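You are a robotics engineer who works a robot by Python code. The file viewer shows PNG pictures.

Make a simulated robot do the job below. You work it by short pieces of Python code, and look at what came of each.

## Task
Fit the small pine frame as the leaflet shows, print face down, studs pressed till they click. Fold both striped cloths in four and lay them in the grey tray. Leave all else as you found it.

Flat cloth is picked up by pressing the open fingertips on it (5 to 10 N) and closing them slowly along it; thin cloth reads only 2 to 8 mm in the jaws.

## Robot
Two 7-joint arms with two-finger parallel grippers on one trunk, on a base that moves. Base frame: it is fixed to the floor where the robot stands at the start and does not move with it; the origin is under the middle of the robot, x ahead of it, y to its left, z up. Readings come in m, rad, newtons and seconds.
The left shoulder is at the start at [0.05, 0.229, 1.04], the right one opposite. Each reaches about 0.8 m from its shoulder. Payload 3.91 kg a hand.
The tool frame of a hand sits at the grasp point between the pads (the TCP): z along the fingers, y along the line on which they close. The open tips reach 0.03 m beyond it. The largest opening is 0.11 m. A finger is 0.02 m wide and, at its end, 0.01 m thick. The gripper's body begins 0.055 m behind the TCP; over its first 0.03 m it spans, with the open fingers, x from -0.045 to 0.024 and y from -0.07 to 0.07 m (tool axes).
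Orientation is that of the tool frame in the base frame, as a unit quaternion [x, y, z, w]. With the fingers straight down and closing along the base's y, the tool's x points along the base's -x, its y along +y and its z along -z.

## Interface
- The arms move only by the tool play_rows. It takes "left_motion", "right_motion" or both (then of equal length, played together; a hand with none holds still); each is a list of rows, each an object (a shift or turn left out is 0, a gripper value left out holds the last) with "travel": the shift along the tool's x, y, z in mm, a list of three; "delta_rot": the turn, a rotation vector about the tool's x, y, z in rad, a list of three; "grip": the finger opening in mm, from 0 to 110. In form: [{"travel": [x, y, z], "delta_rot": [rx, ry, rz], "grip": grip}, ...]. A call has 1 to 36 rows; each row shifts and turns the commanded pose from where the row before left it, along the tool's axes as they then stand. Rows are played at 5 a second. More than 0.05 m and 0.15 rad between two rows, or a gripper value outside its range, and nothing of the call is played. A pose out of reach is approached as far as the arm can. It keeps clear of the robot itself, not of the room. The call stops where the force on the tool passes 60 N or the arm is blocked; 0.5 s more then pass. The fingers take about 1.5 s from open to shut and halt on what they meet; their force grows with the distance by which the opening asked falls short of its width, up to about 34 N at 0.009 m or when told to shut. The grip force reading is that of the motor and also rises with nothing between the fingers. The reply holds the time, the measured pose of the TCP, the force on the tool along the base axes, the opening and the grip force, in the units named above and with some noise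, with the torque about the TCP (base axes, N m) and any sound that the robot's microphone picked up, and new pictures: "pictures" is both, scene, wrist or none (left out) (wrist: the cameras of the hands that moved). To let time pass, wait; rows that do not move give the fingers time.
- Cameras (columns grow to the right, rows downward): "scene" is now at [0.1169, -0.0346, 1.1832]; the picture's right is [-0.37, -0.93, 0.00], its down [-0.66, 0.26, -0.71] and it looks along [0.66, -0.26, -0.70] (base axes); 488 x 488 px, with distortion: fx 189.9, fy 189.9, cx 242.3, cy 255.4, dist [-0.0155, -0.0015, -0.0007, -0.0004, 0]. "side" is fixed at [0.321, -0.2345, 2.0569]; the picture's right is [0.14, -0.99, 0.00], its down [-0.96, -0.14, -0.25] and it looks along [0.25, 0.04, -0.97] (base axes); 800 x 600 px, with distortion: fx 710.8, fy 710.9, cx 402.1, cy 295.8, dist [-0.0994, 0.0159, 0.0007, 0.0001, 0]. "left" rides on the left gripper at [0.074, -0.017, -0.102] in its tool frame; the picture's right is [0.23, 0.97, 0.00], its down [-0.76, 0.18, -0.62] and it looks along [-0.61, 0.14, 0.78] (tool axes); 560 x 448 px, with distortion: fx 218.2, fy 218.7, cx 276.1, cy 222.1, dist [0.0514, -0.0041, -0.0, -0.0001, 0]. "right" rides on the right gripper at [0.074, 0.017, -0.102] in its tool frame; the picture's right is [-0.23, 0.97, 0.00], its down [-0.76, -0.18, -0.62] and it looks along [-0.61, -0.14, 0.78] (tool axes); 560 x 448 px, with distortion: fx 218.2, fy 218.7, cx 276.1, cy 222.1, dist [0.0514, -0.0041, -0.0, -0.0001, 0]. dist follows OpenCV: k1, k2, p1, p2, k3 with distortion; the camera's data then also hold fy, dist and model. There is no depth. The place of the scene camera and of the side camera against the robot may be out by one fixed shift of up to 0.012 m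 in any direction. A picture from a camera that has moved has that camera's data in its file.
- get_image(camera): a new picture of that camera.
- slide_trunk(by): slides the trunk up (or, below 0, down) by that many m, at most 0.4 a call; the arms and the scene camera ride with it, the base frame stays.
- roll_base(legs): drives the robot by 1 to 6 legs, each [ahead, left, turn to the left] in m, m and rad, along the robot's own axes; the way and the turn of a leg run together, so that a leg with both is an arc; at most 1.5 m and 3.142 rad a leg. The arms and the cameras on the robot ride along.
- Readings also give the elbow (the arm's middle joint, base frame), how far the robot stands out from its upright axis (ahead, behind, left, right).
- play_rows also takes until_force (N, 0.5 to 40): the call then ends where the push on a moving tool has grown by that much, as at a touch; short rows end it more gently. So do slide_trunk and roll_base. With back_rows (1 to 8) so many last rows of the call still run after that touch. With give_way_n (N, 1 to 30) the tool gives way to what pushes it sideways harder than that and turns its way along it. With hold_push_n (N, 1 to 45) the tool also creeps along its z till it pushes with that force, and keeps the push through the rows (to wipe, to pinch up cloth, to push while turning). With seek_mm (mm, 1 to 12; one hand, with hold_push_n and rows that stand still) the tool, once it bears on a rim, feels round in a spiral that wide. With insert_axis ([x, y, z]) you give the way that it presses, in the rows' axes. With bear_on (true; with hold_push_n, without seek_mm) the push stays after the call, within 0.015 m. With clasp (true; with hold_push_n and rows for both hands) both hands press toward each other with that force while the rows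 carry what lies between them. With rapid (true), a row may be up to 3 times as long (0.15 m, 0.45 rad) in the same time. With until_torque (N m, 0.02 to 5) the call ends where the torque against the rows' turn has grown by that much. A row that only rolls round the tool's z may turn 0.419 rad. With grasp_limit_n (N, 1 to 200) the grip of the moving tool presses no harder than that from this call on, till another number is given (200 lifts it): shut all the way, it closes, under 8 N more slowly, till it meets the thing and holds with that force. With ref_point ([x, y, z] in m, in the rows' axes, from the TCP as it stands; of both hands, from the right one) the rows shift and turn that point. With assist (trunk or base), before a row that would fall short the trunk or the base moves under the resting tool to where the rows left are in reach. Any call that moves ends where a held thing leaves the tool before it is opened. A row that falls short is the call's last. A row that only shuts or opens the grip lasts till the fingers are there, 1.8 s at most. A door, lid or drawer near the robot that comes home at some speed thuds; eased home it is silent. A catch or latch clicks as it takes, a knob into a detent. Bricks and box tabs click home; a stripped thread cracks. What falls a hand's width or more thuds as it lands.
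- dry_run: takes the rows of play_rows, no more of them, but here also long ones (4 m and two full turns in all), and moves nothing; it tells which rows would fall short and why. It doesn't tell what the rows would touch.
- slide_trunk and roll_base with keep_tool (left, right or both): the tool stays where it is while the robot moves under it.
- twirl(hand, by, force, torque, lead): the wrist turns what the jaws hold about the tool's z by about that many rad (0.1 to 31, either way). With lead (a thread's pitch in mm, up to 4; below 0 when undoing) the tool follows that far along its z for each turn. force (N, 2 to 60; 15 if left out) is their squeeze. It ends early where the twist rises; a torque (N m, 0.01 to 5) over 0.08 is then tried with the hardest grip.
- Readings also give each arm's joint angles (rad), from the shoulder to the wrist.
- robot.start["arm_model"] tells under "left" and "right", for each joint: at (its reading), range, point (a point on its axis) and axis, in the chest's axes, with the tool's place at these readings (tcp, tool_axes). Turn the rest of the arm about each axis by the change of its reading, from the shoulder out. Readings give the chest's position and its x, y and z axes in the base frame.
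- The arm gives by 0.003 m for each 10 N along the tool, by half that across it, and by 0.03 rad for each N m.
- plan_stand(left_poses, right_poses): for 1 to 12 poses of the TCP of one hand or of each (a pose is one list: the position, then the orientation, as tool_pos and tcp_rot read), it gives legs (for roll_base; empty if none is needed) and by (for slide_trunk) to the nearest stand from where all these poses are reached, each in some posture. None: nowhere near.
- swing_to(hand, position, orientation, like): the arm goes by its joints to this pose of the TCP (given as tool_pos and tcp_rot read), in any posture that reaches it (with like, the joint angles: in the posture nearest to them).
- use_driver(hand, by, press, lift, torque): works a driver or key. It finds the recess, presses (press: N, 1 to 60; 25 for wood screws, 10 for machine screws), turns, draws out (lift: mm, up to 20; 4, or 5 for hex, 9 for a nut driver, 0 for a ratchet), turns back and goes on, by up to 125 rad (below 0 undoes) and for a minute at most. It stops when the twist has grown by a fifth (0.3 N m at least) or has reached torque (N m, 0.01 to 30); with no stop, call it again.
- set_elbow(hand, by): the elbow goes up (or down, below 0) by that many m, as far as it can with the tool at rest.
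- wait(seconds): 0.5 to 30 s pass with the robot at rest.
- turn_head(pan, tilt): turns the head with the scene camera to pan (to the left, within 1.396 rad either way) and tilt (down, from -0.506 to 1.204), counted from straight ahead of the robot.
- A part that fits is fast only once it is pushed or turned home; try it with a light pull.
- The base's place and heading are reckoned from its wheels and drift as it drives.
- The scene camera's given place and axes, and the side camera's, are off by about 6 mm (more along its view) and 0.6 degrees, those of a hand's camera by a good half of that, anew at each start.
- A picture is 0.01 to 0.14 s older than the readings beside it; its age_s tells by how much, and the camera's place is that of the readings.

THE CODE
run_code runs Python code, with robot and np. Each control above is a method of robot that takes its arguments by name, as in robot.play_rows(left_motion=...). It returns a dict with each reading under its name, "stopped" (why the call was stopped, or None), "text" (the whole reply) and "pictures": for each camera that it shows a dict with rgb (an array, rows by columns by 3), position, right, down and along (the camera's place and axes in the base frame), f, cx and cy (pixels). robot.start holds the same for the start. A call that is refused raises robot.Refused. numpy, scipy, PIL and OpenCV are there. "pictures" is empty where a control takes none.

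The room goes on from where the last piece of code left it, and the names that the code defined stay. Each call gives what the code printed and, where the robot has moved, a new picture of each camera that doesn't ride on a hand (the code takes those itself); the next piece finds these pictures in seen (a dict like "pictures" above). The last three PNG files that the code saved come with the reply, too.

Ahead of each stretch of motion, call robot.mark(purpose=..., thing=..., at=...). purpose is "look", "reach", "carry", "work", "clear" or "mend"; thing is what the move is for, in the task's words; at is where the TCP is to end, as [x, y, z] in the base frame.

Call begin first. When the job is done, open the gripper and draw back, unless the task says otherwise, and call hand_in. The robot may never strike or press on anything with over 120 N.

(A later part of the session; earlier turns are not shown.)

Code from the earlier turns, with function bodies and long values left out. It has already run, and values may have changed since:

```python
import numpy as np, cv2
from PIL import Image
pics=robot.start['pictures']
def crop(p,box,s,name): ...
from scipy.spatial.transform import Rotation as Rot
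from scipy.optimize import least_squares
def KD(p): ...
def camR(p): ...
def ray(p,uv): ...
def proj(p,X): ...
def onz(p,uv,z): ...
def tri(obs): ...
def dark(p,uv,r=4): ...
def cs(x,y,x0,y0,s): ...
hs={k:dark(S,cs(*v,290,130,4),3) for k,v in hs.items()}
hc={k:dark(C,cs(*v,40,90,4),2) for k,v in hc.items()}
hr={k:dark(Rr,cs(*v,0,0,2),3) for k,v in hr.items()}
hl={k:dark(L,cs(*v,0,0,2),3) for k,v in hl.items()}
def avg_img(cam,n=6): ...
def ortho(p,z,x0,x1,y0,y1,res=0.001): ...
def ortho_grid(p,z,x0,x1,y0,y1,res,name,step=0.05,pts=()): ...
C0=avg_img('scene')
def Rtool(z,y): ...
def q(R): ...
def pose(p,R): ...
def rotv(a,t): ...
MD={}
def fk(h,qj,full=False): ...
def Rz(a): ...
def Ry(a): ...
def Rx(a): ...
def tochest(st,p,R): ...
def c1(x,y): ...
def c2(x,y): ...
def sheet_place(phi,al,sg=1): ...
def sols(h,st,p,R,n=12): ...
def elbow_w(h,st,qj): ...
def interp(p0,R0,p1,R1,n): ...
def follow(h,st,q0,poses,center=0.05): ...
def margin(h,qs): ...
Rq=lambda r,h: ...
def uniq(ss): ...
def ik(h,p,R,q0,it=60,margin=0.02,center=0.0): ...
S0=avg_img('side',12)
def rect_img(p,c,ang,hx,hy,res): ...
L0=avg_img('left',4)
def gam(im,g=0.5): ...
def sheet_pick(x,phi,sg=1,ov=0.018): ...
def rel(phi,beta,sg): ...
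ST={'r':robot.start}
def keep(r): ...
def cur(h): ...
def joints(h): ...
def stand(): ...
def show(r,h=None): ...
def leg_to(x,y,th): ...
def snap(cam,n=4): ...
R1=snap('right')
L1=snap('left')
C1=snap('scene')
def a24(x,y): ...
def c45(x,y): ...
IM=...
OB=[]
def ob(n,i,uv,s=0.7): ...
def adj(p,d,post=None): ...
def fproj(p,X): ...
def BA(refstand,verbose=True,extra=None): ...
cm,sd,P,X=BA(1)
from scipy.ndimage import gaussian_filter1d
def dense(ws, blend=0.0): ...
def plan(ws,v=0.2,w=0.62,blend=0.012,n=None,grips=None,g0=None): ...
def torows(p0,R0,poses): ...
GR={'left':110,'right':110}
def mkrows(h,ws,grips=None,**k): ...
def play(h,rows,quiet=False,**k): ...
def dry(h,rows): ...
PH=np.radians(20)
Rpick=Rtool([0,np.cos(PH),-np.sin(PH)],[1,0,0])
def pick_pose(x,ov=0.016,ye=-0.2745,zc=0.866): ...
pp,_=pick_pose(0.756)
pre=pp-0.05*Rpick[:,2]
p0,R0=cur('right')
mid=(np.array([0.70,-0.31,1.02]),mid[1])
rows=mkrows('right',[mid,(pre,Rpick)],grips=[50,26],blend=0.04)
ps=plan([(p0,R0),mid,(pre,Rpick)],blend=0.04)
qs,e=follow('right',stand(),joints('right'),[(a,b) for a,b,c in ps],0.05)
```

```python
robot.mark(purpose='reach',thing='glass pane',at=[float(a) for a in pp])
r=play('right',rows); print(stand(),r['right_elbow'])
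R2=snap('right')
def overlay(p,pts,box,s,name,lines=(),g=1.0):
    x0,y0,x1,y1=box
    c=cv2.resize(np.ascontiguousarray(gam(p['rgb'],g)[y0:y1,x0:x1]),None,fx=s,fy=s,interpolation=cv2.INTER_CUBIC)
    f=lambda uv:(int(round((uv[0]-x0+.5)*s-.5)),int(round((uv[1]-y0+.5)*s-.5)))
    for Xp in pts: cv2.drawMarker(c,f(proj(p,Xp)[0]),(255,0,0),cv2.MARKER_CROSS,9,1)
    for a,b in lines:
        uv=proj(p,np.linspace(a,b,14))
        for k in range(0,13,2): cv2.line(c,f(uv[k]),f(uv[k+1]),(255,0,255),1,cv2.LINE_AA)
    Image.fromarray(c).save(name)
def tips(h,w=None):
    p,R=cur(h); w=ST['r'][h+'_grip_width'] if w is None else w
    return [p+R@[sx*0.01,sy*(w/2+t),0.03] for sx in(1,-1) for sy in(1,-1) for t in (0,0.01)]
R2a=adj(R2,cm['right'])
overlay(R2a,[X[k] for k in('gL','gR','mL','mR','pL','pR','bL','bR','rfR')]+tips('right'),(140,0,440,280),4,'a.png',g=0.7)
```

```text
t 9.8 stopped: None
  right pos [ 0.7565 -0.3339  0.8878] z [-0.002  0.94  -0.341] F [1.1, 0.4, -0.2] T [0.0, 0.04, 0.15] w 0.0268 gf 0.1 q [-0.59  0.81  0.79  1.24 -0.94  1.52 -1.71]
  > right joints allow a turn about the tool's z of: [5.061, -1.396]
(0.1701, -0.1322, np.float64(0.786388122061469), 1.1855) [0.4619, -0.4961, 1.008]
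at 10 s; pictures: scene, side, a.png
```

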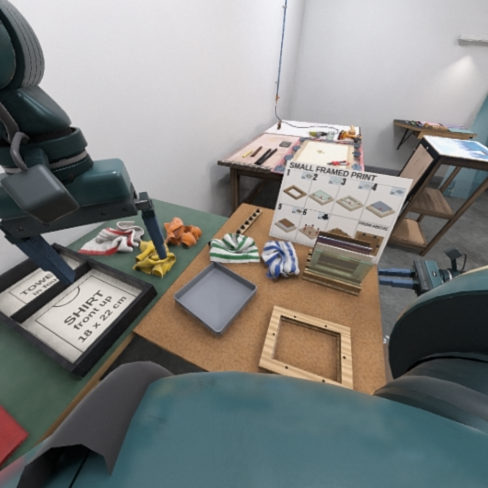

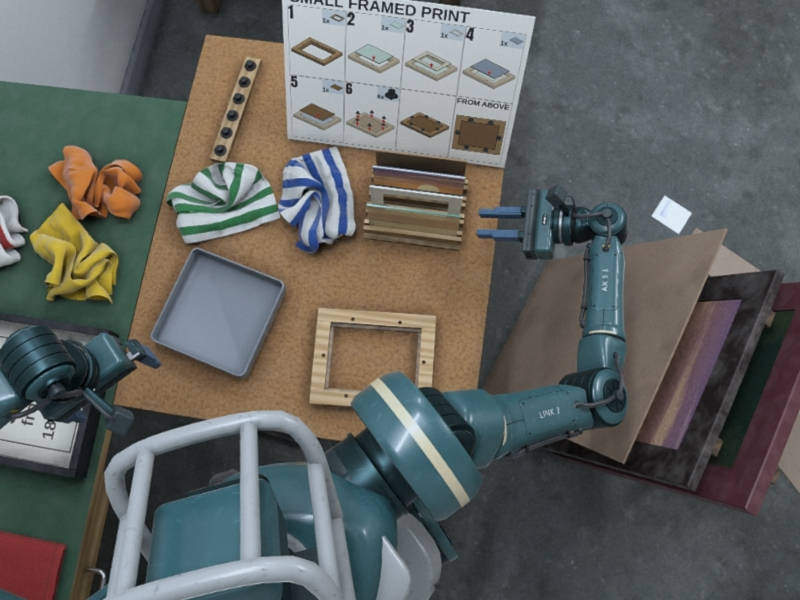

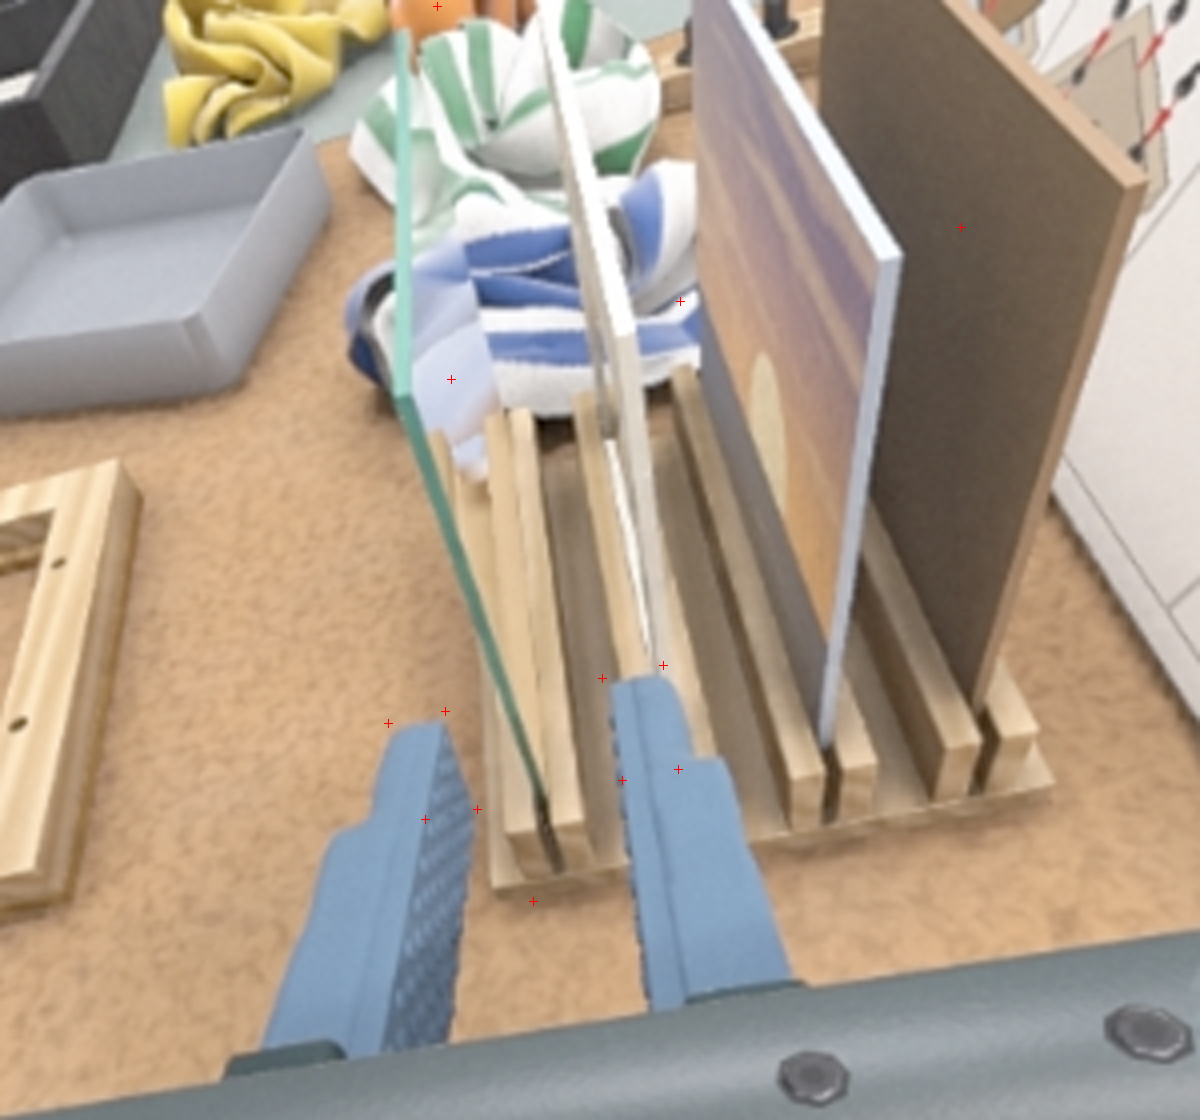

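```python
def b4(x,y): return cs(x,y,140,0,4)
IM['R2']=(R2,'right',1)
for n,uv in [('gR',(402,396)),('gL',(401,31)),('mR',(626,335)),('pR',(891,259)),('bR',(1138,180)),('ffl',(121,458)),('rfR',(495,897))]: ob(n,'R2',b4(*uv),.5)
ob('hfl','R2',dark(R2,b4(58,562),3),.35);ob('hfr','R2',dark(R2,b4(18,722),3),.35)
OB[:]=[o for o in OB if not(o[1]=='C0' and o[0] in('hfl','hfr','hr'))]
cm,sd,P,X=BA(1)
def toolerr(h,i):
    # true tool pose from the fitted camera of picture i
    a=adj(IM[i][0],cm[h]); Ra,Rb=camR(a),camR(P[i]); M=Rb@Ra.T
    p,R=IM[i][0]['tool']; return P[i]['position']+M@(p-a['position'])-p,Rot.from_matrix(M).as_rotvec()
print(toolerr('right','R2'),toolerr('right','R1'))
S2=snap('side'); S2a=adj(S2,cm['side'])
overlay(S2a,tips('right')+[X['gR'],X['gL']],(440,170,580,280),8,'a.png')
overlay(P['R2'],[X[k] for k in('gL','gR','mL','mR','pL','pR','bL','bR','rfR')],(0,0,560,280),2.4,'b.png',g=0.7)
```

```text
side [ 0.5586  4.259   6.2612 -4.0232  0.2132  3.2766]
scene [-0.1234  8.9575 11.0933 -3.4671  6.6866  1.6337]
right [ 2.373   1.7902 -1.5611  4.247   6.4056 -1.2705]
left [ 0.1791 -0.4582 -0.823   2.4142 -3.6187 12.4602]
{0: array([-0.0039, -0.    , -0.0053]), 1: array([0., 0., 0.])}
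bL [ 0.8507 -0.1129  0.9226] [('S0', 0.0), ('C0', 0.3), ('C1', 0.5)]
bR [ 0.8525 -0.2726  0.9244] [('S0', 0.4), ('R1', 0.8), ('R2', 0.0)]
ffl [ 0.585  -0.0455  0.814 ] [('S0', 0.3), ('R1', 0.7), ('C1', 0.3), ('L1', 0.1), ('C0', 0.5), ('L0', 0.2), ('R2', 1.0)]
gL [ 0.7498 -0.1127  0.9228] [('S0', 0.4), ('C0', 0.4), ('R1', 1.1), ('C1', 0.9), ('R2', 0.4)]
gR [ 0.7508 -0.2728  0.9243] [('S0', 0.3), ('C0', 0.3), ('R1', 0.6), ('C1', 1.1), ('R2', 0.0)]
gc2 [0.7488 0.0571 0.7987] [('S0', 0.1), ('L1', 0.2), ('C1', 0.5)]
hfl [ 0.5728 -0.1098  0.8145] [('S0', 0.1), ('R1', 0.3), ('C1', 0.1), ('R2', 0.1)]
hfr [ 0.5782 -0.1937  0.8147] [('S0', 0.2), ('R0', 0.5), ('R1', 0.2), ('C1', 0.3), ('R2', 0.2)]
hl [ 0.5013 -0.0685  0.8148] [('S0', 0.1), ('C0', 0.1), ('R0', 0.1), ('R1', 0.1), ('C1', 0.1)]
hnl [ 0.4369 -0.1192  0.8148] [('S0', 0.2), ('C0', 0.2), ('R0', 0.1), ('L0', 0.0), ('C1', 0.2)]
hnr [ 0.4426 -0.2031  0.8148] [('S0', 0.1), ('C0', 0.5), ('R0', 0.1), ('L0', 0.0), ('C1', 0.1)]
hr [ 0.5138 -0.2445  0.8145] [('S0', 0.0), ('R0', 0.1), ('L0', 0.0), ('C1', 0.1)]
lbl [0.9116 0.0714 0.799 ] [('S0', 0.3), ('R1', 0.3), ('C1', 0.3), ('L1', 0.5)]
ltr [ 1.0624 -0.3497  1.0588] [('S0', 0.3), ('C1', 0.2), ('C0', 0.9)]
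mL [ 0.784  -0.112   0.9226] [('S0', 0.4), ('C0', 0.2), ('R1', 1.3), ('C1', 0.1)]
mR [ 0.7849 -0.2735  0.9246] [('S0', 0.3), ('C0', 0.3), ('R1', 0.1), ('C1', 1.4), ('R2', 0.0)]
pL [ 0.8212 -0.1116  0.9223] [('S0', 0.5), ('C0', 0.3), ('R1', 1.7), ('C1', 0.4)]
pR [ 0.8217 -0.2728  0.924 ] [('S0', 0.1), ('C0', 0.9), ('R1', 0.9), ('C1', 0.4), ('R2', 0.1)]
rfL [ 0.7317 -0.1026  0.7973] [('S0', 0.6), ('C0', 0.4), ('R1', 1.1), ('C1', 0.6)]
rfR [ 0.731  -0.2826  0.7982] [('S0', 0.4), ('C0', 0.1), ('R1', 0.1), ('C1', 0.6), ('R2', 0.3)]
tfl [1.122  0.2846 0.797 ] [('S0', 0.1), ('C1', 0.2)]
tnl [0.364  0.2919 0.7961] [('R1', 0.6), ('L1', 0.3), ('C0', 0.6), ('L0', 0.2)]
tnr [ 0.3584 -0.3417  0.7967] [('R0', 0.4), ('C0', 1.1)]
(array([ 0.0007, -0.0007,  0.0013]), array([0.0052, 0.0017, 0.0002])) (array([0.0002, 0.    , 0.0005]), array([0.0018, 0.0006, 0.0019]))
at 10 s; pictures: a.png, b.png
```

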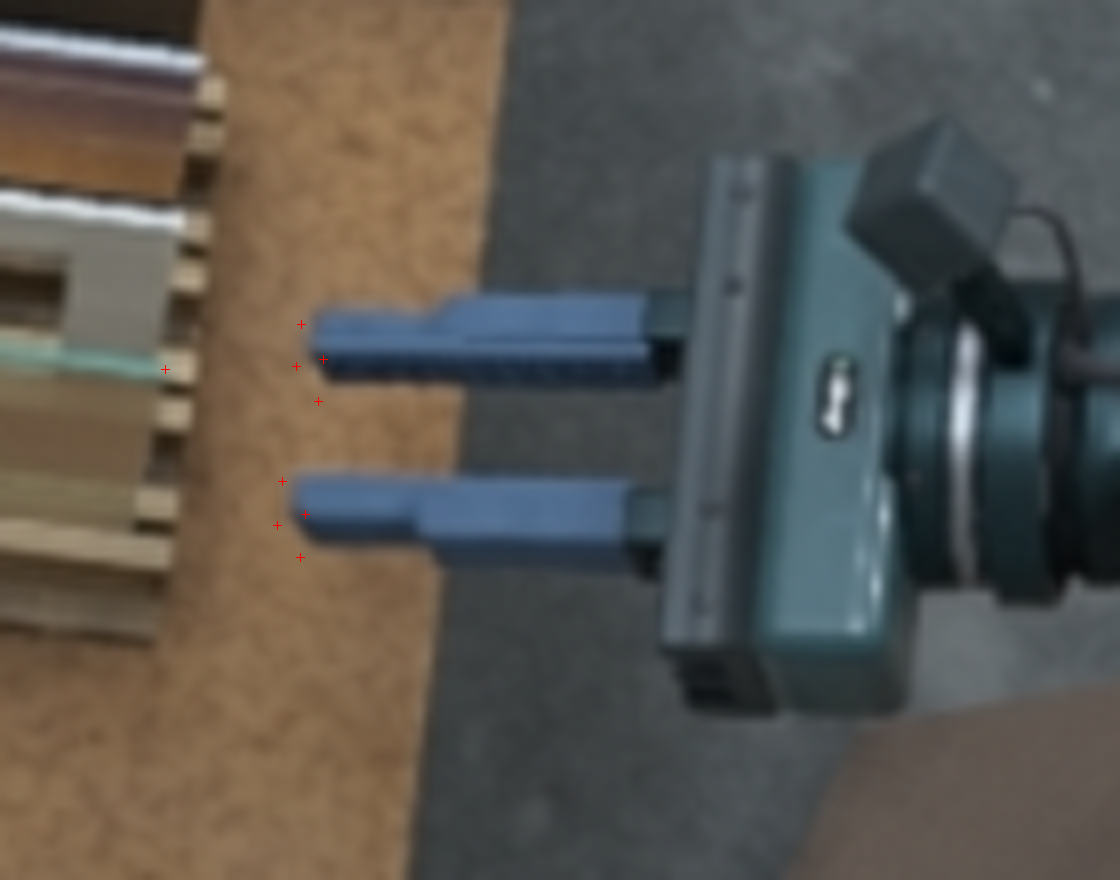

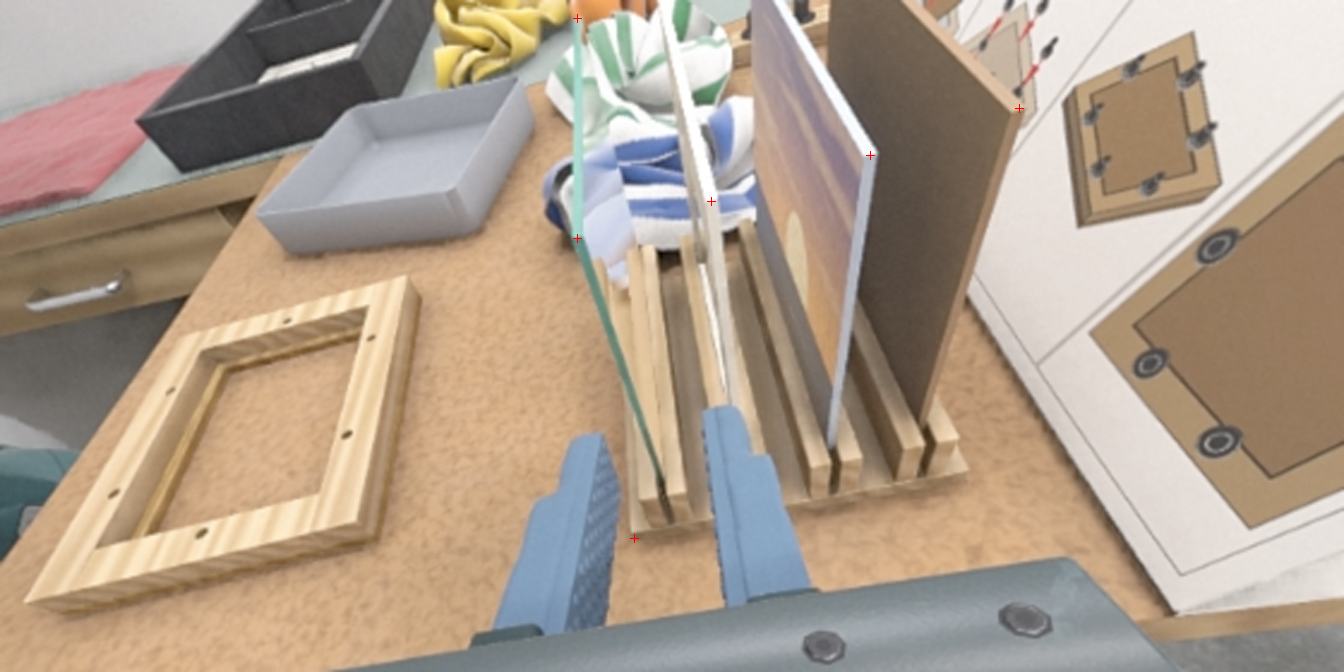

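```python
def ony(p,uv,y):
    o,d=ray(p,uv); return o+d*(y-o[1])/d[1]
ZT=0.797;ZF=0.8147
p=P['R2']
for n,a,b in [('glass',(402,396),(541,798)),('mat',(626,335),(656,672)),('print',(891,259),(826,742)),('back',(1138,180),(977,706))]:
    A=ony(p,b4(*a),-0.2728);B=ony(p,b4(*b),-0.2728); t=(0.868-A[2])/(B[2]-A[2]); print(n,A,B,A+t*(B-A))
print('slot ends',[ony(p,b4(*a),-0.2826) for a in[(546,825),(557,870),(833,768),(830,820),(990,735),(978,790),(495,885)]])
pt,Rt=R2['tool']
for uv in [(442,721),(613,685),(395,730),(668,678)]:
    o,d=ray(adj(R2,cm['right']),b4(*uv)); o=Rt.T@(o-pt); d=Rt.T@d; print('tip',o+d*(0.03-o[2])/d[2])
```

```text
glass [ 0.7508 -0.2728  0.9243] [ 0.7499 -0.2728  0.8241] [ 0.7503 -0.2728  0.868 ]
mat [ 0.7849 -0.2728  0.9242] [ 0.7824 -0.2728  0.8578] [ 0.7827 -0.2728  0.868 ]
print [ 0.8218 -0.2728  0.924 ] [ 0.8192 -0.2728  0.8236] [ 0.8203 -0.2728  0.868 ]
back [ 0.8524 -0.2728  0.9245] [ 0.8524 -0.2728  0.8255] [ 0.8524 -0.2728  0.868 ]
slot ends [array([ 0.7508, -0.2826,  0.8258]), array([ 0.7494, -0.2826,  0.8058]), array([ 0.8182, -0.2826,  0.8261]), array([ 0.8188, -0.2826,  0.8054]), array([ 0.8517, -0.2826,  0.8268]), array([ 0.8532, -0.2826,  0.8064]), array([ 0.7323, -0.2826,  0.8043])]
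tip [ 0.0091 -0.0126  0.03  ]
tip [0.009  0.0169 0.03  ]
tip [ 0.0092 -0.0209  0.03  ]
tip [0.0081 0.0259 0.03  ]
at 10 s; pictures: none, as the robot has not moved
```

```python
FT=[('right',R2,b4(442,721),-1,0.0268),('right',R2,b4(613,685),1,0.0268),('right',R1,a24(472,468),-1,0.11),('right',R1,a24(862,376),1,0.11),('left',L1,a24(461,391),-1,0.11),('left',L1,a24(849,475),1,0.11)]
def extra(cm,sd,P,X):
    r=[]
    for h,im,uv,sg,w in FT:
        pt,Rt=im['tool']; e=fproj(adj(im,cm[h]),pt+Rt@[0.0088,sg*(w/2+0.001),0.0295])[0]-uv; r+= [e[0]/0.6,e[1]/1.2]
    r.append((np.linalg.norm(X['gL']-X['gR'])-0.16)/0.0005)
    return np.array(r)
cm,sd,P,X=BA(1,False,extra); print({c:(cm[c]*1000).round(1) for c in cm}); print(extra(cm,sd,P,X).round(1))
te=toolerr('right','R2'); print(te,X['gR'],X['hl'],X['hr'],X['tnr'])
p=P['R2']; ye=X['gR'][1]
SX={}
for n,a,b in [('glass',(402,396),(541,798)),('mat',(626,335),(656,672)),('print',(891,259),(826,742)),('back',(1138,180),(977,706))]:
    A=ony(p,b4(*a),ye);B=ony(p,b4(*b),ye); zc=A[2]-0.06; t=(zc-A[2])/(B[2]-A[2]); SX[n]=A+t*(B-A)-te[0]; print(n,SX[n])
e=SX['glass']; assert abs(e[0]-0.7475)<0.002
pp,_=pick_pose(e[0],0.018,e[1],e[2]+0.002)
r=play('right',mkrows('right',[(pp-0.03*Rpick[:,2],Rpick),(pp,Rpick)],v=0.08,blend=0.006),quiet=True)
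show(r,'right')
R3=snap('right',2)
r=play('right',[{'grip':0}]); 
R4=snap('right',2)
Image.fromarray(np.hstack([cv2.resize(gam(i['rgb'],.7)[40:280,180:380],None,fx=3,fy=3,interpolation=cv2.INTER_CUBIC) for i in (R3,R4)])).save('a.png')
```

```text
{'side': array([ 1.6,  4.8,  5.3, -4.4,  0.2,  3.5]), 'scene': array([ 0.9,  8.6,  9.1, -4.1,  6.3,  2.1]), 'right': array([-0.1,  2.4, -2.3,  5. ,  5.4, -0.1]), 'left': array([ 1.6, -0.7, -3.9,  2.9, -2.9, 11.4])}
[ 2.5  0.6  0.5  0.7 -2.1 -2.3 -1.3  0.4 -0.4  1.   0.7 -1.3  0. ]
(array([ 0.0019, -0.0013,  0.0015]), array([0.0045, 0.0013, 0.0003])) [ 0.7495 -0.2741  0.9255] [ 0.5002 -0.0698  0.8161] [ 0.5127 -0.2457  0.816 ] [ 0.3572 -0.3429  0.798 ]
glass [ 0.7471 -0.2728  0.864 ]
mat [ 0.7794 -0.2728  0.8638]
print [ 0.817  -0.2728  0.8636]
back [ 0.8492 -0.2728  0.864 ]
t 11.3 stopped: None
  right pos [ 0.7471 -0.2838  0.8695] z [-0.004  0.94  -0.341] F [1.3, 0.3, -0.2] T [0.01, 0.06, 0.18] w 0.0268 gf 0.0 q [-0.55  0.75  0.7   1.36 -0.99  1.4  -1.67]
  > right joints allow a turn about the tool's z of: [5.236, -1.396]
t 12.3 stopped: None
  right pos [ 0.7469 -0.2838  0.8695] z [-0.004  0.94  -0.341] F [1.1, 0.4, -0.2] T [0.03, 0.07, 0.23] w 0.0023 gf 33.7 q [-0.55  0.75  0.7   1.36 -0.99  1.4  -1.67]
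  > right joints allow a turn about the tool's z of: [5.236, -1.396]
at 12 s; pictures: scene, side, a.png
```

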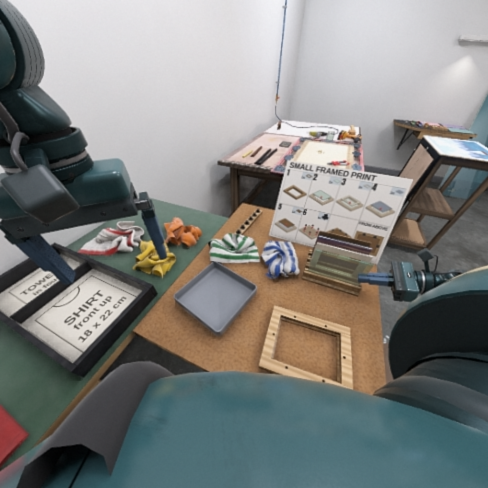

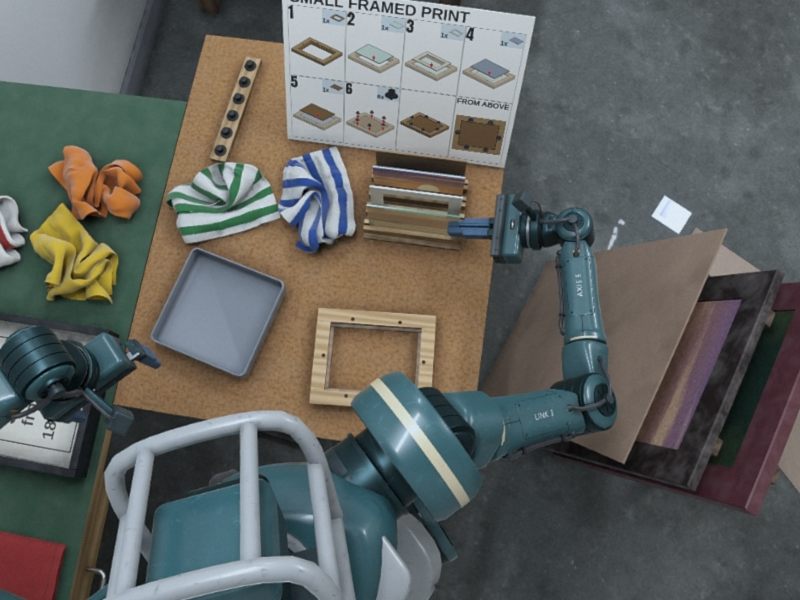

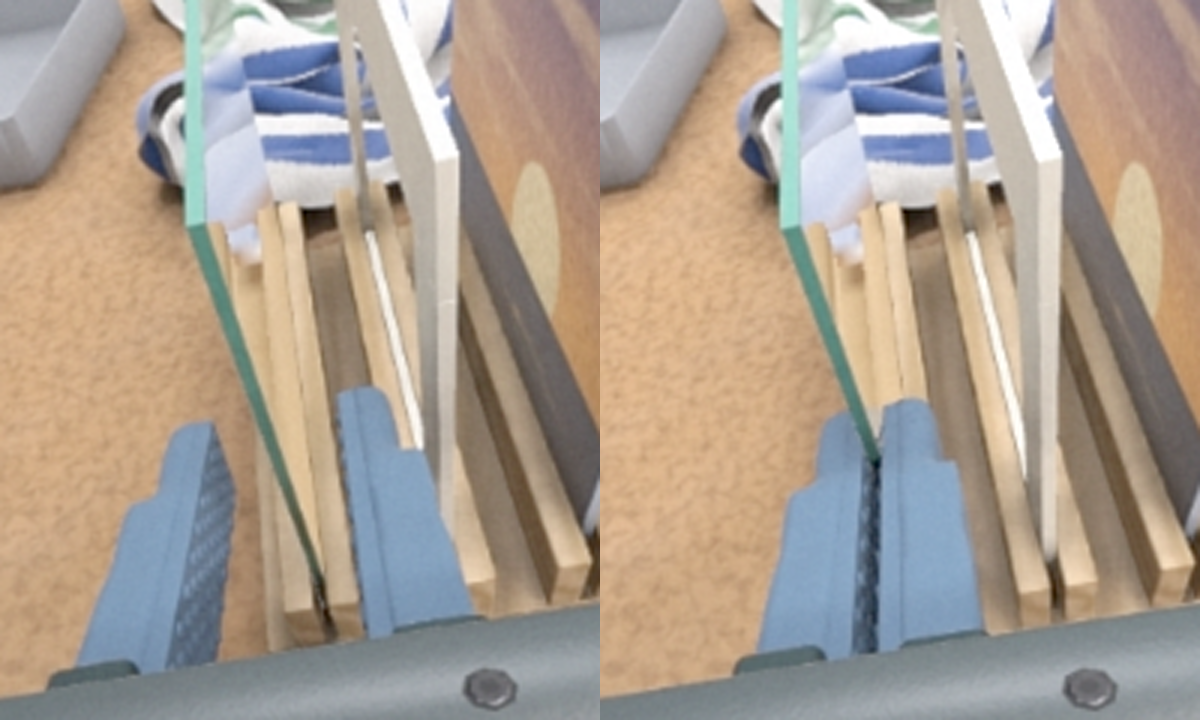

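```python
def T4(p,R):
    T=np.eye(4);T[:3,:3]=R;T[:3,3]=p;return T
inv=np.linalg.inv
# sheet axes: x along its short side, y along its long side (to the left), z its upper face when laid
Rsheet_rack=Ry(np.pi/2)
def grasp_T(e):
    return inv(T4(*cur('right')))@T4([cur('right')[0][0],e[1]+0.08,e[2]],Rsheet_rack)
TS=grasp_T(SX['glass']); print(TS)
def frame_from_X():
    Hh={k:X['h'+k] for k in hs}; c=np.mean(list(Hh.values()),0)
    a=np.mean([np.arctan2(-(Hh[a]-Hh[b])[0],(Hh[a]-Hh[b])[1]) for a,b in [('l','r'),('l','r'),('fl','fr'),('nl','nr')]])
    print({k:(Rz(-a)@(Hh[k]-c)*1000).round(1) for k in Hh}); return T4(c,Rz(a))
TF=frame_from_X(); print(TF)
def sheet_target(al,dy,dz,dx=0,TFr=None):
    # lower left edge of the sheet at frame coords (dx, 0.08+dy, dz), tilted by al
    TFr=TF if TFr is None else TFr
    return TFr@T4([dx,0.08+dy,dz],Rx(-al))@T4([0,-0.08,0.0015],np.eye(3))
def tool_for(Ts): 
    T=Ts@inv(TS); return T[:3,3],T[:3,:3]
hov=tool_for(sheet_target(np.radians(25),-0.004,0.03)); print(hov)
st=stand(); 
def family(h,st,p,R,qs,n=40,step=0.12):
    out=[]
    for sg in (1,-1):
        qj=qs.copy();prev=None;o=[]
        for k in range(n):
            pp_,RR,Pj,A=fk(h,qj,True);J=np.vstack([np.cross(A,pp_-Pj).T,A.T]);nv=np.linalg.svd(J)[2][-1]
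            nv=nv*(sg*np.sign(nv[2]) if prev is None else np.sign(nv@prev));prev=nv
            qn,e=ik(h,*tochest(st,p,R),qj+step*nv,it=12)
            if e>5e-4 or np.abs(qn-qj).max()<0.01: break
            qj=qn;o.append(qj)
        out=o[::-1]+[qs] if sg==1 else out+o
    return out
for m,qb in uniq(sols('right',st,*hov,n=30)):
    print('fam')
    for qj in family('right',st,*hov,qb)[::5]: print('   ',qj.round(2),elbow_w('right',st,qj)[0].round(2))
```

```text
[[-0.9402  0.3408 -0.0007  0.0258]
 [ 0.0007  0.0039  1.      0.0004]
 [ 0.3408  0.9401 -0.0039  0.0874]
 [ 0.      0.      0.      1.    ]]
{'fl': array([68.2, 42.1, -0.2]), 'fr': array([ 67.9, -42. ,  -0. ]), 'l': array([-0.3, 88.2,  0.1]), 'r': array([  0.2, -88.2,  -0.1]), 'nl': array([-68. ,  42. ,   0.1]), 'nr': array([-68. , -42.1,   0.1])}
[[ 0.9977 -0.0681  0.      0.5065]
 [ 0.0681  0.9977  0.     -0.1578]
 [ 0.      0.      1.      0.816 ]
 [ 0.      0.      0.      1.    ]]
(array([ 0.5063, -0.2363,  0.9197]), array([[-0.959 , -0.0283,  0.2821],
       [ 0.2438,  0.4252,  0.8716],
       [-0.1446,  0.9046, -0.4009]]))
fam
    [-1.13  2.   -0.85  2.42 -1.7  -1.5  -2.45] [ 0.65 -0.38  1.22]
    [-0.76  1.91 -1.12  2.42 -1.76 -1.33 -2.42] [ 0.62 -0.42  1.24]
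    [-0.31  1.87 -1.49  2.42 -1.82 -1.18 -2.38] [ 0.6  -0.46  1.25]
    [ 0.13  1.88 -1.86  2.42 -1.89 -1.05 -2.34] [ 0.57 -0.48  1.26]
    [ 0.57  1.96 -2.2   2.42 -1.99 -0.89 -2.27] [ 0.53 -0.51  1.27]
    [ 0.96  2.12 -2.45  2.42 -2.19 -0.68 -2.1 ] [ 0.46 -0.54  1.26]
    [ 1.2   2.32 -2.54  2.42 -2.54 -0.5  -1.78] [ 0.4  -0.56  1.24]
fam
    [-1.13  2.   -0.85  2.42  1.44  1.5   0.7 ] [ 0.65 -0.38  1.22]
    [-0.72  1.9  -1.15  2.42  1.37  1.31  0.73] [ 0.62 -0.43  1.24]
    [-0.28  1.87 -1.52  2.42  1.31  1.17  0.76] [ 0.6  -0.46  1.25]
    [ 0.17  1.89 -1.89  2.42  1.25  1.04  0.81] [ 0.57 -0.48  1.26]
    [ 0.61  1.97 -2.23  2.42  1.14  0.87  0.88] [ 0.52 -0.51  1.27]
    [ 0.98  2.14 -2.46  2.42  0.93  0.66  1.07] [ 0.46 -0.55  1.26]
    [ 1.21  2.33 -2.54  2.42  0.57  0.49  1.39] [ 0.39 -0.56  1.24]
fam
    [-0.72 -0.38  1.16  2.42  1.67 -1.58  0.04] [ 0.17 -0.32  0.96]
    [-1.03 -0.2   0.92  2.42  1.81 -1.22 -0.02] [ 0.15 -0.41  1.02]
fam
    [1.47 0.78 2.55 2.42 1.6  1.97 0.67] [ 0.68 -0.27  1.15]
    [1.82 1.06 2.41 2.42 1.48 1.62 0.68] [ 0.66 -0.35  1.21]
    [2.25 1.21 2.12 2.42 1.4  1.38 0.71] [ 0.63 -0.41  1.24]
    [2.69 1.27 1.77 2.42 1.34 1.22 0.75] [ 0.61 -0.45  1.25]
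fam
    [ 1.48  0.78  2.55  2.42 -1.54 -1.97 -2.47] [ 0.68 -0.27  1.15]
    [ 1.76  1.02  2.45  2.42 -1.64 -1.67 -2.46] [ 0.67 -0.34  1.2 ]
    [ 2.18  1.19  2.18  2.42 -1.73 -1.41 -2.43] [ 0.64 -0.4   1.23]
    [ 2.62  1.26  1.82  2.42 -1.79 -1.25 -2.4 ] [ 0.61 -0.44  1.25]
fam
    [-1.13  2.   -0.85  2.42  1.44  1.5   0.7 ] [ 0.65 -0.38  1.22]
    [-0.76  1.91 -1.12  2.42  1.38  1.33  0.72] [ 0.62 -0.42  1.24]
    [-0.31  1.87 -1.49  2.42  1.32  1.18  0.76] [ 0.6  -0.46  1.25]
    [ 0.13  1.88 -1.86  2.42  1.25  1.05  0.8 ] [ 0.57 -0.48  1.26]
    [ 0.57  1.96 -2.2   2.42  1.16  0.89  0.87] [ 0.53 -0.51  1.27]
    [ 0.96  2.12 -2.45  2.42  0.95  0.68  1.05] [ 0.46 -0.54  1.26]
    [ 1.2   2.32 -2.54  2.42  0.6   0.5   1.36] [ 0.4  -0.56  1.24]
at 12 s; pictures: none, as the robot has not moved
```

```python
def fkw(h,st,qj):
    p,R=fk(h,qj); return Rz(st[2])@p+[st[0],st[1],st[3]],Rz(st[2])@R
def trace(h,qa,qb,sheet=True,n=10):
    st=stand()
    for t in np.linspace(0,1,n+1):
        qj=qa+(qb-qa)*t;p,R=fkw(h,st,qj);Ts=T4(p,R)@TS
        cs_=np.array([(Ts@[sx*.06,sy*.08,0,1])[:3] for sx in(1,-1) for sy in (1,-1)]) if sheet else np.array([p+R@[0,0,.03]])
        e,w=elbow_w(h,st,qj)
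        print('%.1f'%t,p.round(3),'z',R[:,2].round(2),'min',cs_.min(0).round(3),'max',cs_.max(0).round(3),'el',e.round(2),'wr',w.round(2))
p0,R0_=cur('right')
lift=(p0+[-0.04,0,0.05],R0_)
ql,_=ik('right',*tochest(st,*lift),joints('right'));print(ql)
for qb in ([-0.31,1.87,-1.49,2.42,-1.82,-1.18,-2.38],[0.57,1.96,-2.2,2.42,-1.99,-0.89,-2.27]):
    trace('right',ql,np.array(qb));print()
```

```text
[-0.7465  0.688   0.8685  1.6438 -0.956   1.3602 -1.5376]
0.0 [ 0.707 -0.284  0.92 ] z [-0.    0.94 -0.34] min [ 0.707 -0.273  0.854] max [ 0.707 -0.113  0.974] el [ 0.41 -0.51  1.01] wr [ 0.71 -0.46  0.98]
0.1 [ 0.713 -0.214  0.889] z [-0.02  0.9  -0.44] min [ 0.693 -0.21   0.805] max [ 0.722 -0.039  0.941] el [ 0.45 -0.51  1.02] wr [ 0.72 -0.38  0.97]
0.2 [ 0.702 -0.158  0.861] z [-0.02  0.85 -0.52] min [ 0.662 -0.158  0.763] max [0.722 0.016 0.909] el [ 0.48 -0.5   1.03] wr [ 0.7  -0.32  0.96]
0.3 [ 0.678 -0.119  0.836] z [ 0.    0.82 -0.57] min [ 0.619 -0.12   0.73 ] max [0.709 0.05  0.879] el [ 0.51 -0.5   1.05] wr [ 0.68 -0.28  0.94]
0.4 [ 0.646 -0.099  0.818] z [ 0.02  0.81 -0.59] min [ 0.572 -0.098  0.708] max [0.687 0.063 0.854] el [ 0.53 -0.5   1.07] wr [ 0.64 -0.25  0.93]
0.5 [ 0.61  -0.096  0.807] z [ 0.04  0.81 -0.59] min [ 0.526 -0.091  0.698] max [0.66  0.057 0.835] el [ 0.55 -0.49  1.09] wr [ 0.6  -0.25  0.92]
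0.6 [ 0.576 -0.11   0.806] z [ 0.06  0.82 -0.57] min [ 0.484 -0.102  0.701] max [0.631 0.04  0.827] el [ 0.57 -0.48  1.12] wr [ 0.57 -0.27  0.91]
0.7 [ 0.547 -0.135  0.816] z [ 0.08  0.84 -0.54] min [ 0.453 -0.131  0.717] max [0.605 0.018 0.83 ] el [ 0.59 -0.48  1.15] wr [ 0.53 -0.29  0.92]
0.8 [ 0.525 -0.168  0.839] z [ 0.11  0.86 -0.5 ] min [ 0.433 -0.166  0.748] max [ 0.585 -0.011  0.847] el [ 0.59 -0.47  1.18] wr [ 0.5  -0.33  0.93]
0.9 [ 0.511 -0.203  0.873] z [ 0.18  0.87 -0.45] min [ 0.429 -0.201  0.791] max [ 0.574 -0.044  0.875] el [ 0.6  -0.46  1.22] wr [ 0.48 -0.37  0.96]
1.0 [ 0.507 -0.237  0.919] z [ 0.28  0.87 -0.4 ] min [ 0.442 -0.231  0.846] max [ 0.572 -0.078  0.915] el [ 0.6  -0.46  1.25] wr [ 0.45 -0.4   1.  ]

0.0 [ 0.707 -0.284  0.92 ] z [-0.    0.94 -0.34] min [ 0.707 -0.273  0.854] max [ 0.707 -0.113  0.974] el [ 0.41 -0.51  1.01] wr [ 0.71 -0.46  0.98]
0.1 [ 0.708 -0.188  0.891] z [-0.08  0.9  -0.42] min [ 0.677 -0.182  0.812] max [ 0.717 -0.016  0.944] el [ 0.46 -0.5   1.01] wr [ 0.72 -0.36  0.97]
0.2 [ 0.69  -0.115  0.87 ] z [-0.12  0.86 -0.5 ] min [ 0.628 -0.111  0.776] max [0.709 0.052 0.918] el [ 0.5  -0.48  1.02] wr [ 0.71 -0.28  0.96]
0.3 [ 0.661 -0.07   0.85 ] z [-0.13  0.82 -0.56] min [ 0.575 -0.065  0.745] max [0.692 0.087 0.893] el [ 0.54 -0.47  1.04] wr [ 0.69 -0.23  0.96]
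0.4 [ 0.629 -0.054  0.833] z [-0.12  0.79 -0.61] min [ 0.527 -0.045  0.721] max [0.671 0.091 0.868] el [ 0.56 -0.47  1.06] wr [ 0.65 -0.2   0.95]
0.5 [ 0.602 -0.062  0.821] z [-0.1   0.77 -0.63] min [ 0.489 -0.058  0.706] max [0.651 0.079 0.847] el [ 0.58 -0.46  1.1 ] wr [ 0.62 -0.21  0.94]
0.6 [ 0.579 -0.09   0.817] z [-0.07  0.78 -0.63] min [ 0.464 -0.091  0.702] max [0.633 0.052 0.835] el [ 0.59 -0.47  1.13] wr [ 0.59 -0.24  0.94]
0.7 [ 0.56  -0.13   0.824] z [-0.03  0.79 -0.61] min [ 0.447 -0.133  0.713] max [0.616 0.016 0.835] el [ 0.59 -0.47  1.17] wr [ 0.56 -0.28  0.94]
0.8 [ 0.542 -0.172  0.845] z [ 0.04  0.82 -0.57] min [ 0.438 -0.176  0.741] max [ 0.601 -0.021  0.85 ] el [ 0.58 -0.48  1.21] wr [ 0.54 -0.33  0.95]
0.9 [ 0.524 -0.209  0.877] z [ 0.13  0.85 -0.5 ] min [ 0.434 -0.21   0.786] max [ 0.586 -0.053  0.877] el [ 0.56 -0.5   1.24] wr [ 0.5  -0.37  0.97]
1.0 [ 0.506 -0.237  0.92 ] z [ 0.28  0.87 -0.4 ] min [ 0.441 -0.231  0.846] max [ 0.571 -0.078  0.915] el [ 0.53 -0.51  1.27] wr [ 0.45 -0.4   1.  ]
at 12 s; pictures: none, as the robot has not moved
```

```python
def simrows(h,st,q0,poses,sub=2):
    m=MD[h];lo=m['rng'][:,0]+.02;hi=m['rng'][:,1]-.02;qj=np.array(q0,float);qs=[];em=0
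    for p,R in poses:
        pc,Rc=tochest(st,p,R)
        for k in range(3):
            pp_,RR,Pj,A=fk(h,qj,True);M=Rc@RR.T
            e=np.r_[pc-pp_,0.125*np.array([M[2,1]-M[1,2],M[0,2]-M[2,0],M[1,0]-M[0,1]])]
            J=np.vstack([np.cross(A,pp_-Pj).T,0.25*A.T]); qj=np.clip(qj+J.T@np.linalg.solve(J@J.T+1e-4*np.eye(6),e),lo,hi)
        em=max(em,np.linalg.norm(e));qs.append(qj)
    return np.array(qs),em
def sheet_ok(poses):
    pen=0
    G=np.array([[sx*.06,sy*.08,0,1] for sx in(1,0,-1) for sy in (1,0,-1)]).T
    for p,R in poses:
        c=(T4(p,R)@TS@G)[:3].T
        pen=max(pen,(0.845-c[:,2]).max(),np.minimum(c[:,0]-0.76,0.95-c[:,2]).max(),(0.16-np.linalg.norm(c-[0.37,-0.26,1.185],axis=1)).max(),(0.42-c[:,0]).max())
    return pen
import time
up=(p0+[0,0,0.04],R0_); qu,_=ik('right',*tochest(st,*up),joints('right'))
res=[];t0=time.time();rng=np.random.default_rng(1)
while time.time()-t0<100:
    ws=[up]
    for f in (0.35,0.7):
        pm,Rm=interp(*up,*hov,20)[int(np.clip(f*20+rng.normal()*2,1,18))]
        ws.append((pm+rng.normal(size=3)*[.03,.05,.035]+[0,0,.03],Rot.from_rotvec(rng.normal(size=3)*.3).as_matrix()@Rm))
    ws.append(hov)
    ps=sum([interp(*a,*b,10) for a,b in zip(ws[:-1],ws[1:])],[])
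    if sheet_ok(ps)>0: continue
    qs,em=simrows('right',st,qu,ps)
    cost=sum(max(np.linalg.norm(a[0]-b[0])/0.2,Rot.from_matrix(a[1]@b[1].T).magnitude()/0.62) for a,b in zip(ws[:-1],ws[1:]))
    res.append((em,cost,qs,ws))
good=[x for x in res if x[0]<0.003];print(len(res),len(good))
for x in sorted(good,key=lambda x:x[1])[:12]: print('%.2f'%x[1],x[2][-1].round(2),margin('right',x[2]).round(2),np.abs(np.diff(x[2],axis=0)).max().round(2))
qs,em=simrows('right',st,qu,interp(*up,*hov,30));print(em,qs[::3].round(2))
```

```text
5512 0
0.04021581275332207 [[-0.64  0.75  0.81  1.51 -0.98  1.38 -1.61]
 [-0.69  0.67  0.86  1.65 -1.04  1.35 -1.71]
 [-0.74  0.59  0.89  1.77 -1.1   1.32 -1.83]
 [-0.78  0.5   0.92  1.89 -1.16  1.3  -1.95]
 [-0.81  0.41  0.94  2.   -1.21  1.28 -2.08]
 [-0.84  0.31  0.96  2.1  -1.26  1.26 -2.22]
 [-0.87  0.21  0.96  2.19 -1.3   1.25 -2.39]
 [-0.91  0.1   0.96  2.27 -1.33  1.25 -2.57]
 [-0.94 -0.02  0.96  2.34 -1.35  1.25 -2.77]
 [-0.97 -0.15  0.95  2.39 -1.36  1.26 -2.98]]
at 12 s; pictures: none, as the robot has not moved
```

```python
TS0=TS.copy(); TS=TS0@T4([0,0,0],Ry(np.pi))
hov=tool_for(sheet_target(np.radians(25),-0.004,0.03)); print(hov)
def midpath(up,hov,h=0.03,dx=-0.02):
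    pm,Rm=interp(*up,*hov,2)[0]; return [(pm+[dx,0,h],Rm),hov]
ps=[(a,b) for a,b,c in plan([(p0,R0_),up]+midpath(up,hov,0.02),blend=0.012)]
qs,em=simrows('right',st,joints('right'),ps);print(em,len(ps),[round(sheet_ok([a]),3) for a in ps]);print(qs[::3].round(2),qs[-1].round(2),elbow_w('right',st,qs[-1]))
def rot_about(pose,pt,R): return (pt+R@(pose[0]-pt),R@pose[1])
def release_seq(al,be):
    Ts=sheet_target(al,0,-0.011); a=tool_for(Ts); e=(Ts@[0,-0.08,0,1])[:3]
    ax=TF[:3,0]; b=rot_about(a,e,rotv(ax,-(be-al))); e2=(TF@[0,-0.078,0.02,1])[:3]
    return [a,(b[0]+e2-e,b[1])]
rs=release_seq(np.radians(25),np.radians(40))
q2,em=simrows('right',st,qs[-1],interp(*hov,*rs[0],4)+interp(*rs[0],*rs[1],4));print(em,q2[[3,7]].round(2),elbow_w('right',st,q2[-1]))
TSg=TS.copy()
for phi in (5,12):
    ph=np.radians(phi);Rp=Rtool([0,np.cos(ph),-np.sin(ph)],[-1,0,0])
    for n in ('mat','back'):
        e=SX[n];pk=(e+(0.018-0.03)*Rp[:,2],Rp)
        TS=inv(T4(*pk))@T4([e[0],e[1]+.08,e[2]],Rsheet_rack)
        q3,e3=simrows('right',st,q2[-1],interp(*rs[1],pk[0]-.05*Rp[:,2],Rp,20)+[pk]*2)
        h2=tool_for(sheet_target(np.radians(25),-0.004,0.03));r2=release_seq(np.radians(25),np.radians(40))
        q4,e4=simrows('right',st,q3[-1],interp(*pk,*h2,20)+interp(*h2,*r2[0],4)+interp(*r2[0],*r2[1],4))
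        print(phi,n,'%.4f %.4f'%(e3,e4),q3[-1].round(2),q4[19].round(2),q4[-1].round(2),elbow_w('right',st,q4[-1])[0].round(2))
TS=TSg
```

```text
(array([ 0.5173, -0.2355,  0.9197]), array([[ 0.9169,  0.0278, -0.3981],
       [ 0.3724, -0.4181,  0.8285],
       [-0.1434, -0.908 , -0.3938]]))
0.012856745067009423 16 [np.float64(0.03), np.float64(0.003), np.float64(0.002), np.float64(0.003), np.float64(0.002), np.float64(0.001), 0, 0, 0, 0, np.float64(0.0), np.float64(0.001), np.float64(0.0), 0, 0, 0]
[[-0.57  0.76  0.72  1.39 -0.98  1.4  -1.65]
 [-0.8   0.74  0.85  1.68 -0.96  1.33 -1.26]
 [-1.    0.71  0.9   1.9  -0.94  1.29 -0.88]
 [-1.13  0.69  0.9   2.04 -0.91  1.26 -0.55]
 [-1.13  0.65  0.84  2.11 -0.94  1.3  -0.21]
 [-1.13  0.6   0.78  2.15 -0.97  1.34  0.02]] [-1.13  0.6   0.78  2.15 -0.97  1.34  0.02] [array([ 0.3466, -0.5452,  1.0676]), array([ 0.5945, -0.3913,  0.9953])]
2.586517482236082e-06 [[-1.07  0.61  0.64  2.06 -1.03  1.31 -0.06]
 [-1.13  0.7   0.61  2.09 -1.23  1.2   0.11]] [array([ 0.3733, -0.5478,  1.0722]), array([ 0.5918, -0.3762,  0.9573])]
5 mat 0.0002 0.0136 [-0.43  0.99  0.24  0.99 -0.38  1.45  1.1 ] [-1.13  0.18  0.84  2.34 -1.16  1.16  0.  ] [-1.13  0.22  0.69  2.28 -1.52  1.06  0.07] [ 0.24 -0.5   1.04]
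5 back 0.0341 1.1107 [ 0.58  0.94 -0.2   0.05 -0.78  1.9   0.97] [-1.13 -0.38 -2.55  0.05 -2.84 -1.99  2.98] [-1.13 -0.38 -2.55  0.05 -2.84 -1.99  2.98] [ 0.09 -0.36  1.08]
12 mat 0.0001 0.0125 [-0.55  1.04  0.3   1.1  -0.42  1.34  1.14] [-1.13  0.05  0.84  2.38 -1.21  1.12 -0.02] [-1.13  0.08  0.7   2.32 -1.58  1.02  0.02] [ 0.2  -0.48  1.04]
12 back 0.0012 0.0165 [ 0.08  1.04 -0.03  0.58 -0.59  1.58  1.16] [-1.13  0.06  0.84  2.38 -1.2   1.11 -0.03] [-1.13  0.09  0.69  2.32 -1.58  1.01  0.02] [ 0.2  -0.48  1.04]
at 12 s; pictures: none, as the robot has not moved
```

```python
up=(p0+[0,0,0.045],R0_)
hov=tool_for(sheet_target(np.radians(25),-0.004,0.012))
wsl=[up]+midpath(up,hov,0.035,-0.01)
rows=mkrows('right',wsl,v=[0.12,0.2,0.15],blend=0.010)
dry('right',rows)
ps=[(a,b) for a,b,c in plan([(p0,R0_)]+wsl,v=[0.12,0.2,0.15],blend=0.010)]
for p,R in ps:
    c=np.array([(T4(p,R)@TS@[sx*.06,sy*.08,0,1])[:3] for sx in(1,-1) for sy in (1,-1)]);print(p.round(3),c.min(0).round(3),c.max(0).round(3))
dry('right',mkrows('right',wsl+rs,blend=0.01))
```

```text
17 rows: every row is in reach
[ 0.747 -0.284  0.876] [ 0.747 -0.273  0.81 ] [ 0.747 -0.113  0.93 ]
[ 0.747 -0.284  0.895] [ 0.747 -0.273  0.829] [ 0.747 -0.113  0.949]
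[ 0.74  -0.282  0.916] [ 0.737 -0.272  0.848] [ 0.743 -0.111  0.97 ]
[ 0.721 -0.279  0.92 ] [ 0.711 -0.27   0.848] [ 0.734 -0.106  0.974]
[ 0.703 -0.275  0.925] [ 0.685 -0.268  0.849] [ 0.724 -0.102  0.976]
[ 0.684 -0.272  0.929] [ 0.66  -0.266  0.85 ] [ 0.714 -0.097  0.978]
[ 0.666 -0.268  0.933] [ 0.635 -0.264  0.851] [ 0.702 -0.094  0.979]
[ 0.647 -0.264  0.937] [ 0.61  -0.261  0.853] [ 0.689 -0.091  0.979]
[ 0.629 -0.261  0.941] [ 0.585 -0.258  0.856] [ 0.675 -0.088  0.979]
[ 0.612 -0.257  0.939] [ 0.563 -0.255  0.854] [ 0.662 -0.085  0.972]
[ 0.596 -0.254  0.933] [ 0.543 -0.252  0.848] [ 0.649 -0.083  0.96 ]
[ 0.581 -0.25   0.927] [ 0.523 -0.248  0.843] [ 0.634 -0.081  0.948]
[ 0.565 -0.247  0.921] [ 0.505 -0.244  0.838] [ 0.618 -0.08   0.936]
[ 0.55  -0.243  0.915] [ 0.485 -0.24   0.835] [ 0.602 -0.079  0.923]
[ 0.534 -0.239  0.908] [ 0.464 -0.235  0.832] [ 0.588 -0.078  0.911]
[ 0.522 -0.236  0.903] [ 0.447 -0.231  0.83 ] [ 0.575 -0.077  0.9  ]
[ 0.517 -0.236  0.902] [ 0.441 -0.23   0.829] [ 0.571 -0.077  0.897]
18 rows: every row is in reach
at 12 s; pictures: scene, side
```

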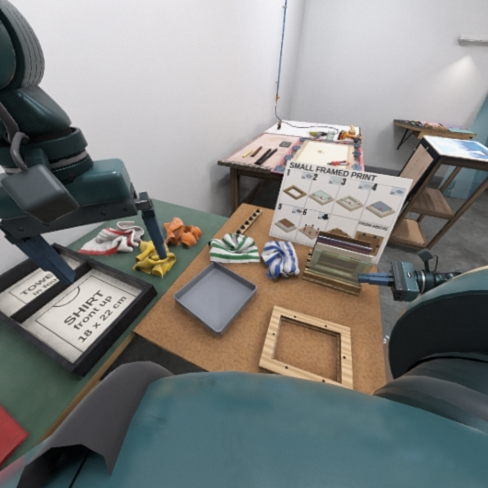

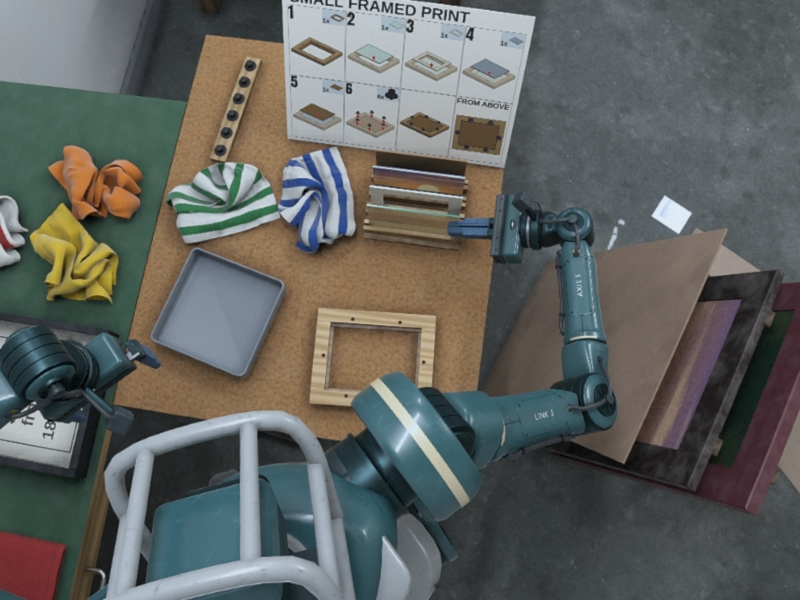

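```python
up=(p0+[0,0,0.05],R0_)
hov=tool_for(sheet_target(np.radians(25),-0.004,0.015))
wsl=[up]+midpath(up,hov,0.035,-0.01)
robot.mark(purpose='carry',thing='glass pane',at=[float(a) for a in hov[0]])
r=play('right',mkrows('right',wsl,v=[0.09,0.2,0.15],blend=0.008)); print(stand(),r['right_elbow'],hov[0])
def rect(T,hx,hy,z=0):
    c=[(T@[a*hx,b*hy,z,1])[:3] for a,b in[(1,1),(1,-1),(-1,-1),(-1,1)]]; return [(c[i],c[(i+1)%4]) for i in range(4)]
def look_place(n=4):
    global Rh,Sh,Ch
    Rh=snap('right',n);Sh=snap('side',n);Ch=snap('scene',n)
    Ts=T4(*cur('right'))@TS; hp=[X['h'+k] for k in hs]
    overlay(adj(Rh,cm['right']),hp+tips('right'),(60,0,460,280),3.2,'a.png',rect(Ts,.06,.08)+rect(TF,.061,.081),g=0.8)
    overlay(adj(Sh,cm['side']),hp,(295,290,465,420),7,'b.png',rect(Ts,.06,.08))
    overlay(adj(Ch,cm['scene']),hp,(250,280,390,400),8,'c.png',rect(Ts,.06,.08))
look_place()
```

```text
t 16.5 stopped: None
  right pos [ 0.5174 -0.2349  0.9044] z [-0.392  0.831 -0.395] F [0.9, 0.5, -1.2] T [-0.18, 0.02, 0.14] w 0.0023 gf 33.8 q [-0.92  0.41  0.78  2.12 -1.15  1.56  0.12]
  > right joints allow a turn about the tool's z of: [2.967, -3.142]
(0.1702, -0.1322, np.float64(0.786388122061469), 1.1857) [0.3141, -0.5059, 1.0051] [ 0.5173 -0.2355  0.9047]
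at 16 s; pictures: scene, side, a.png, b.png, c.png
```

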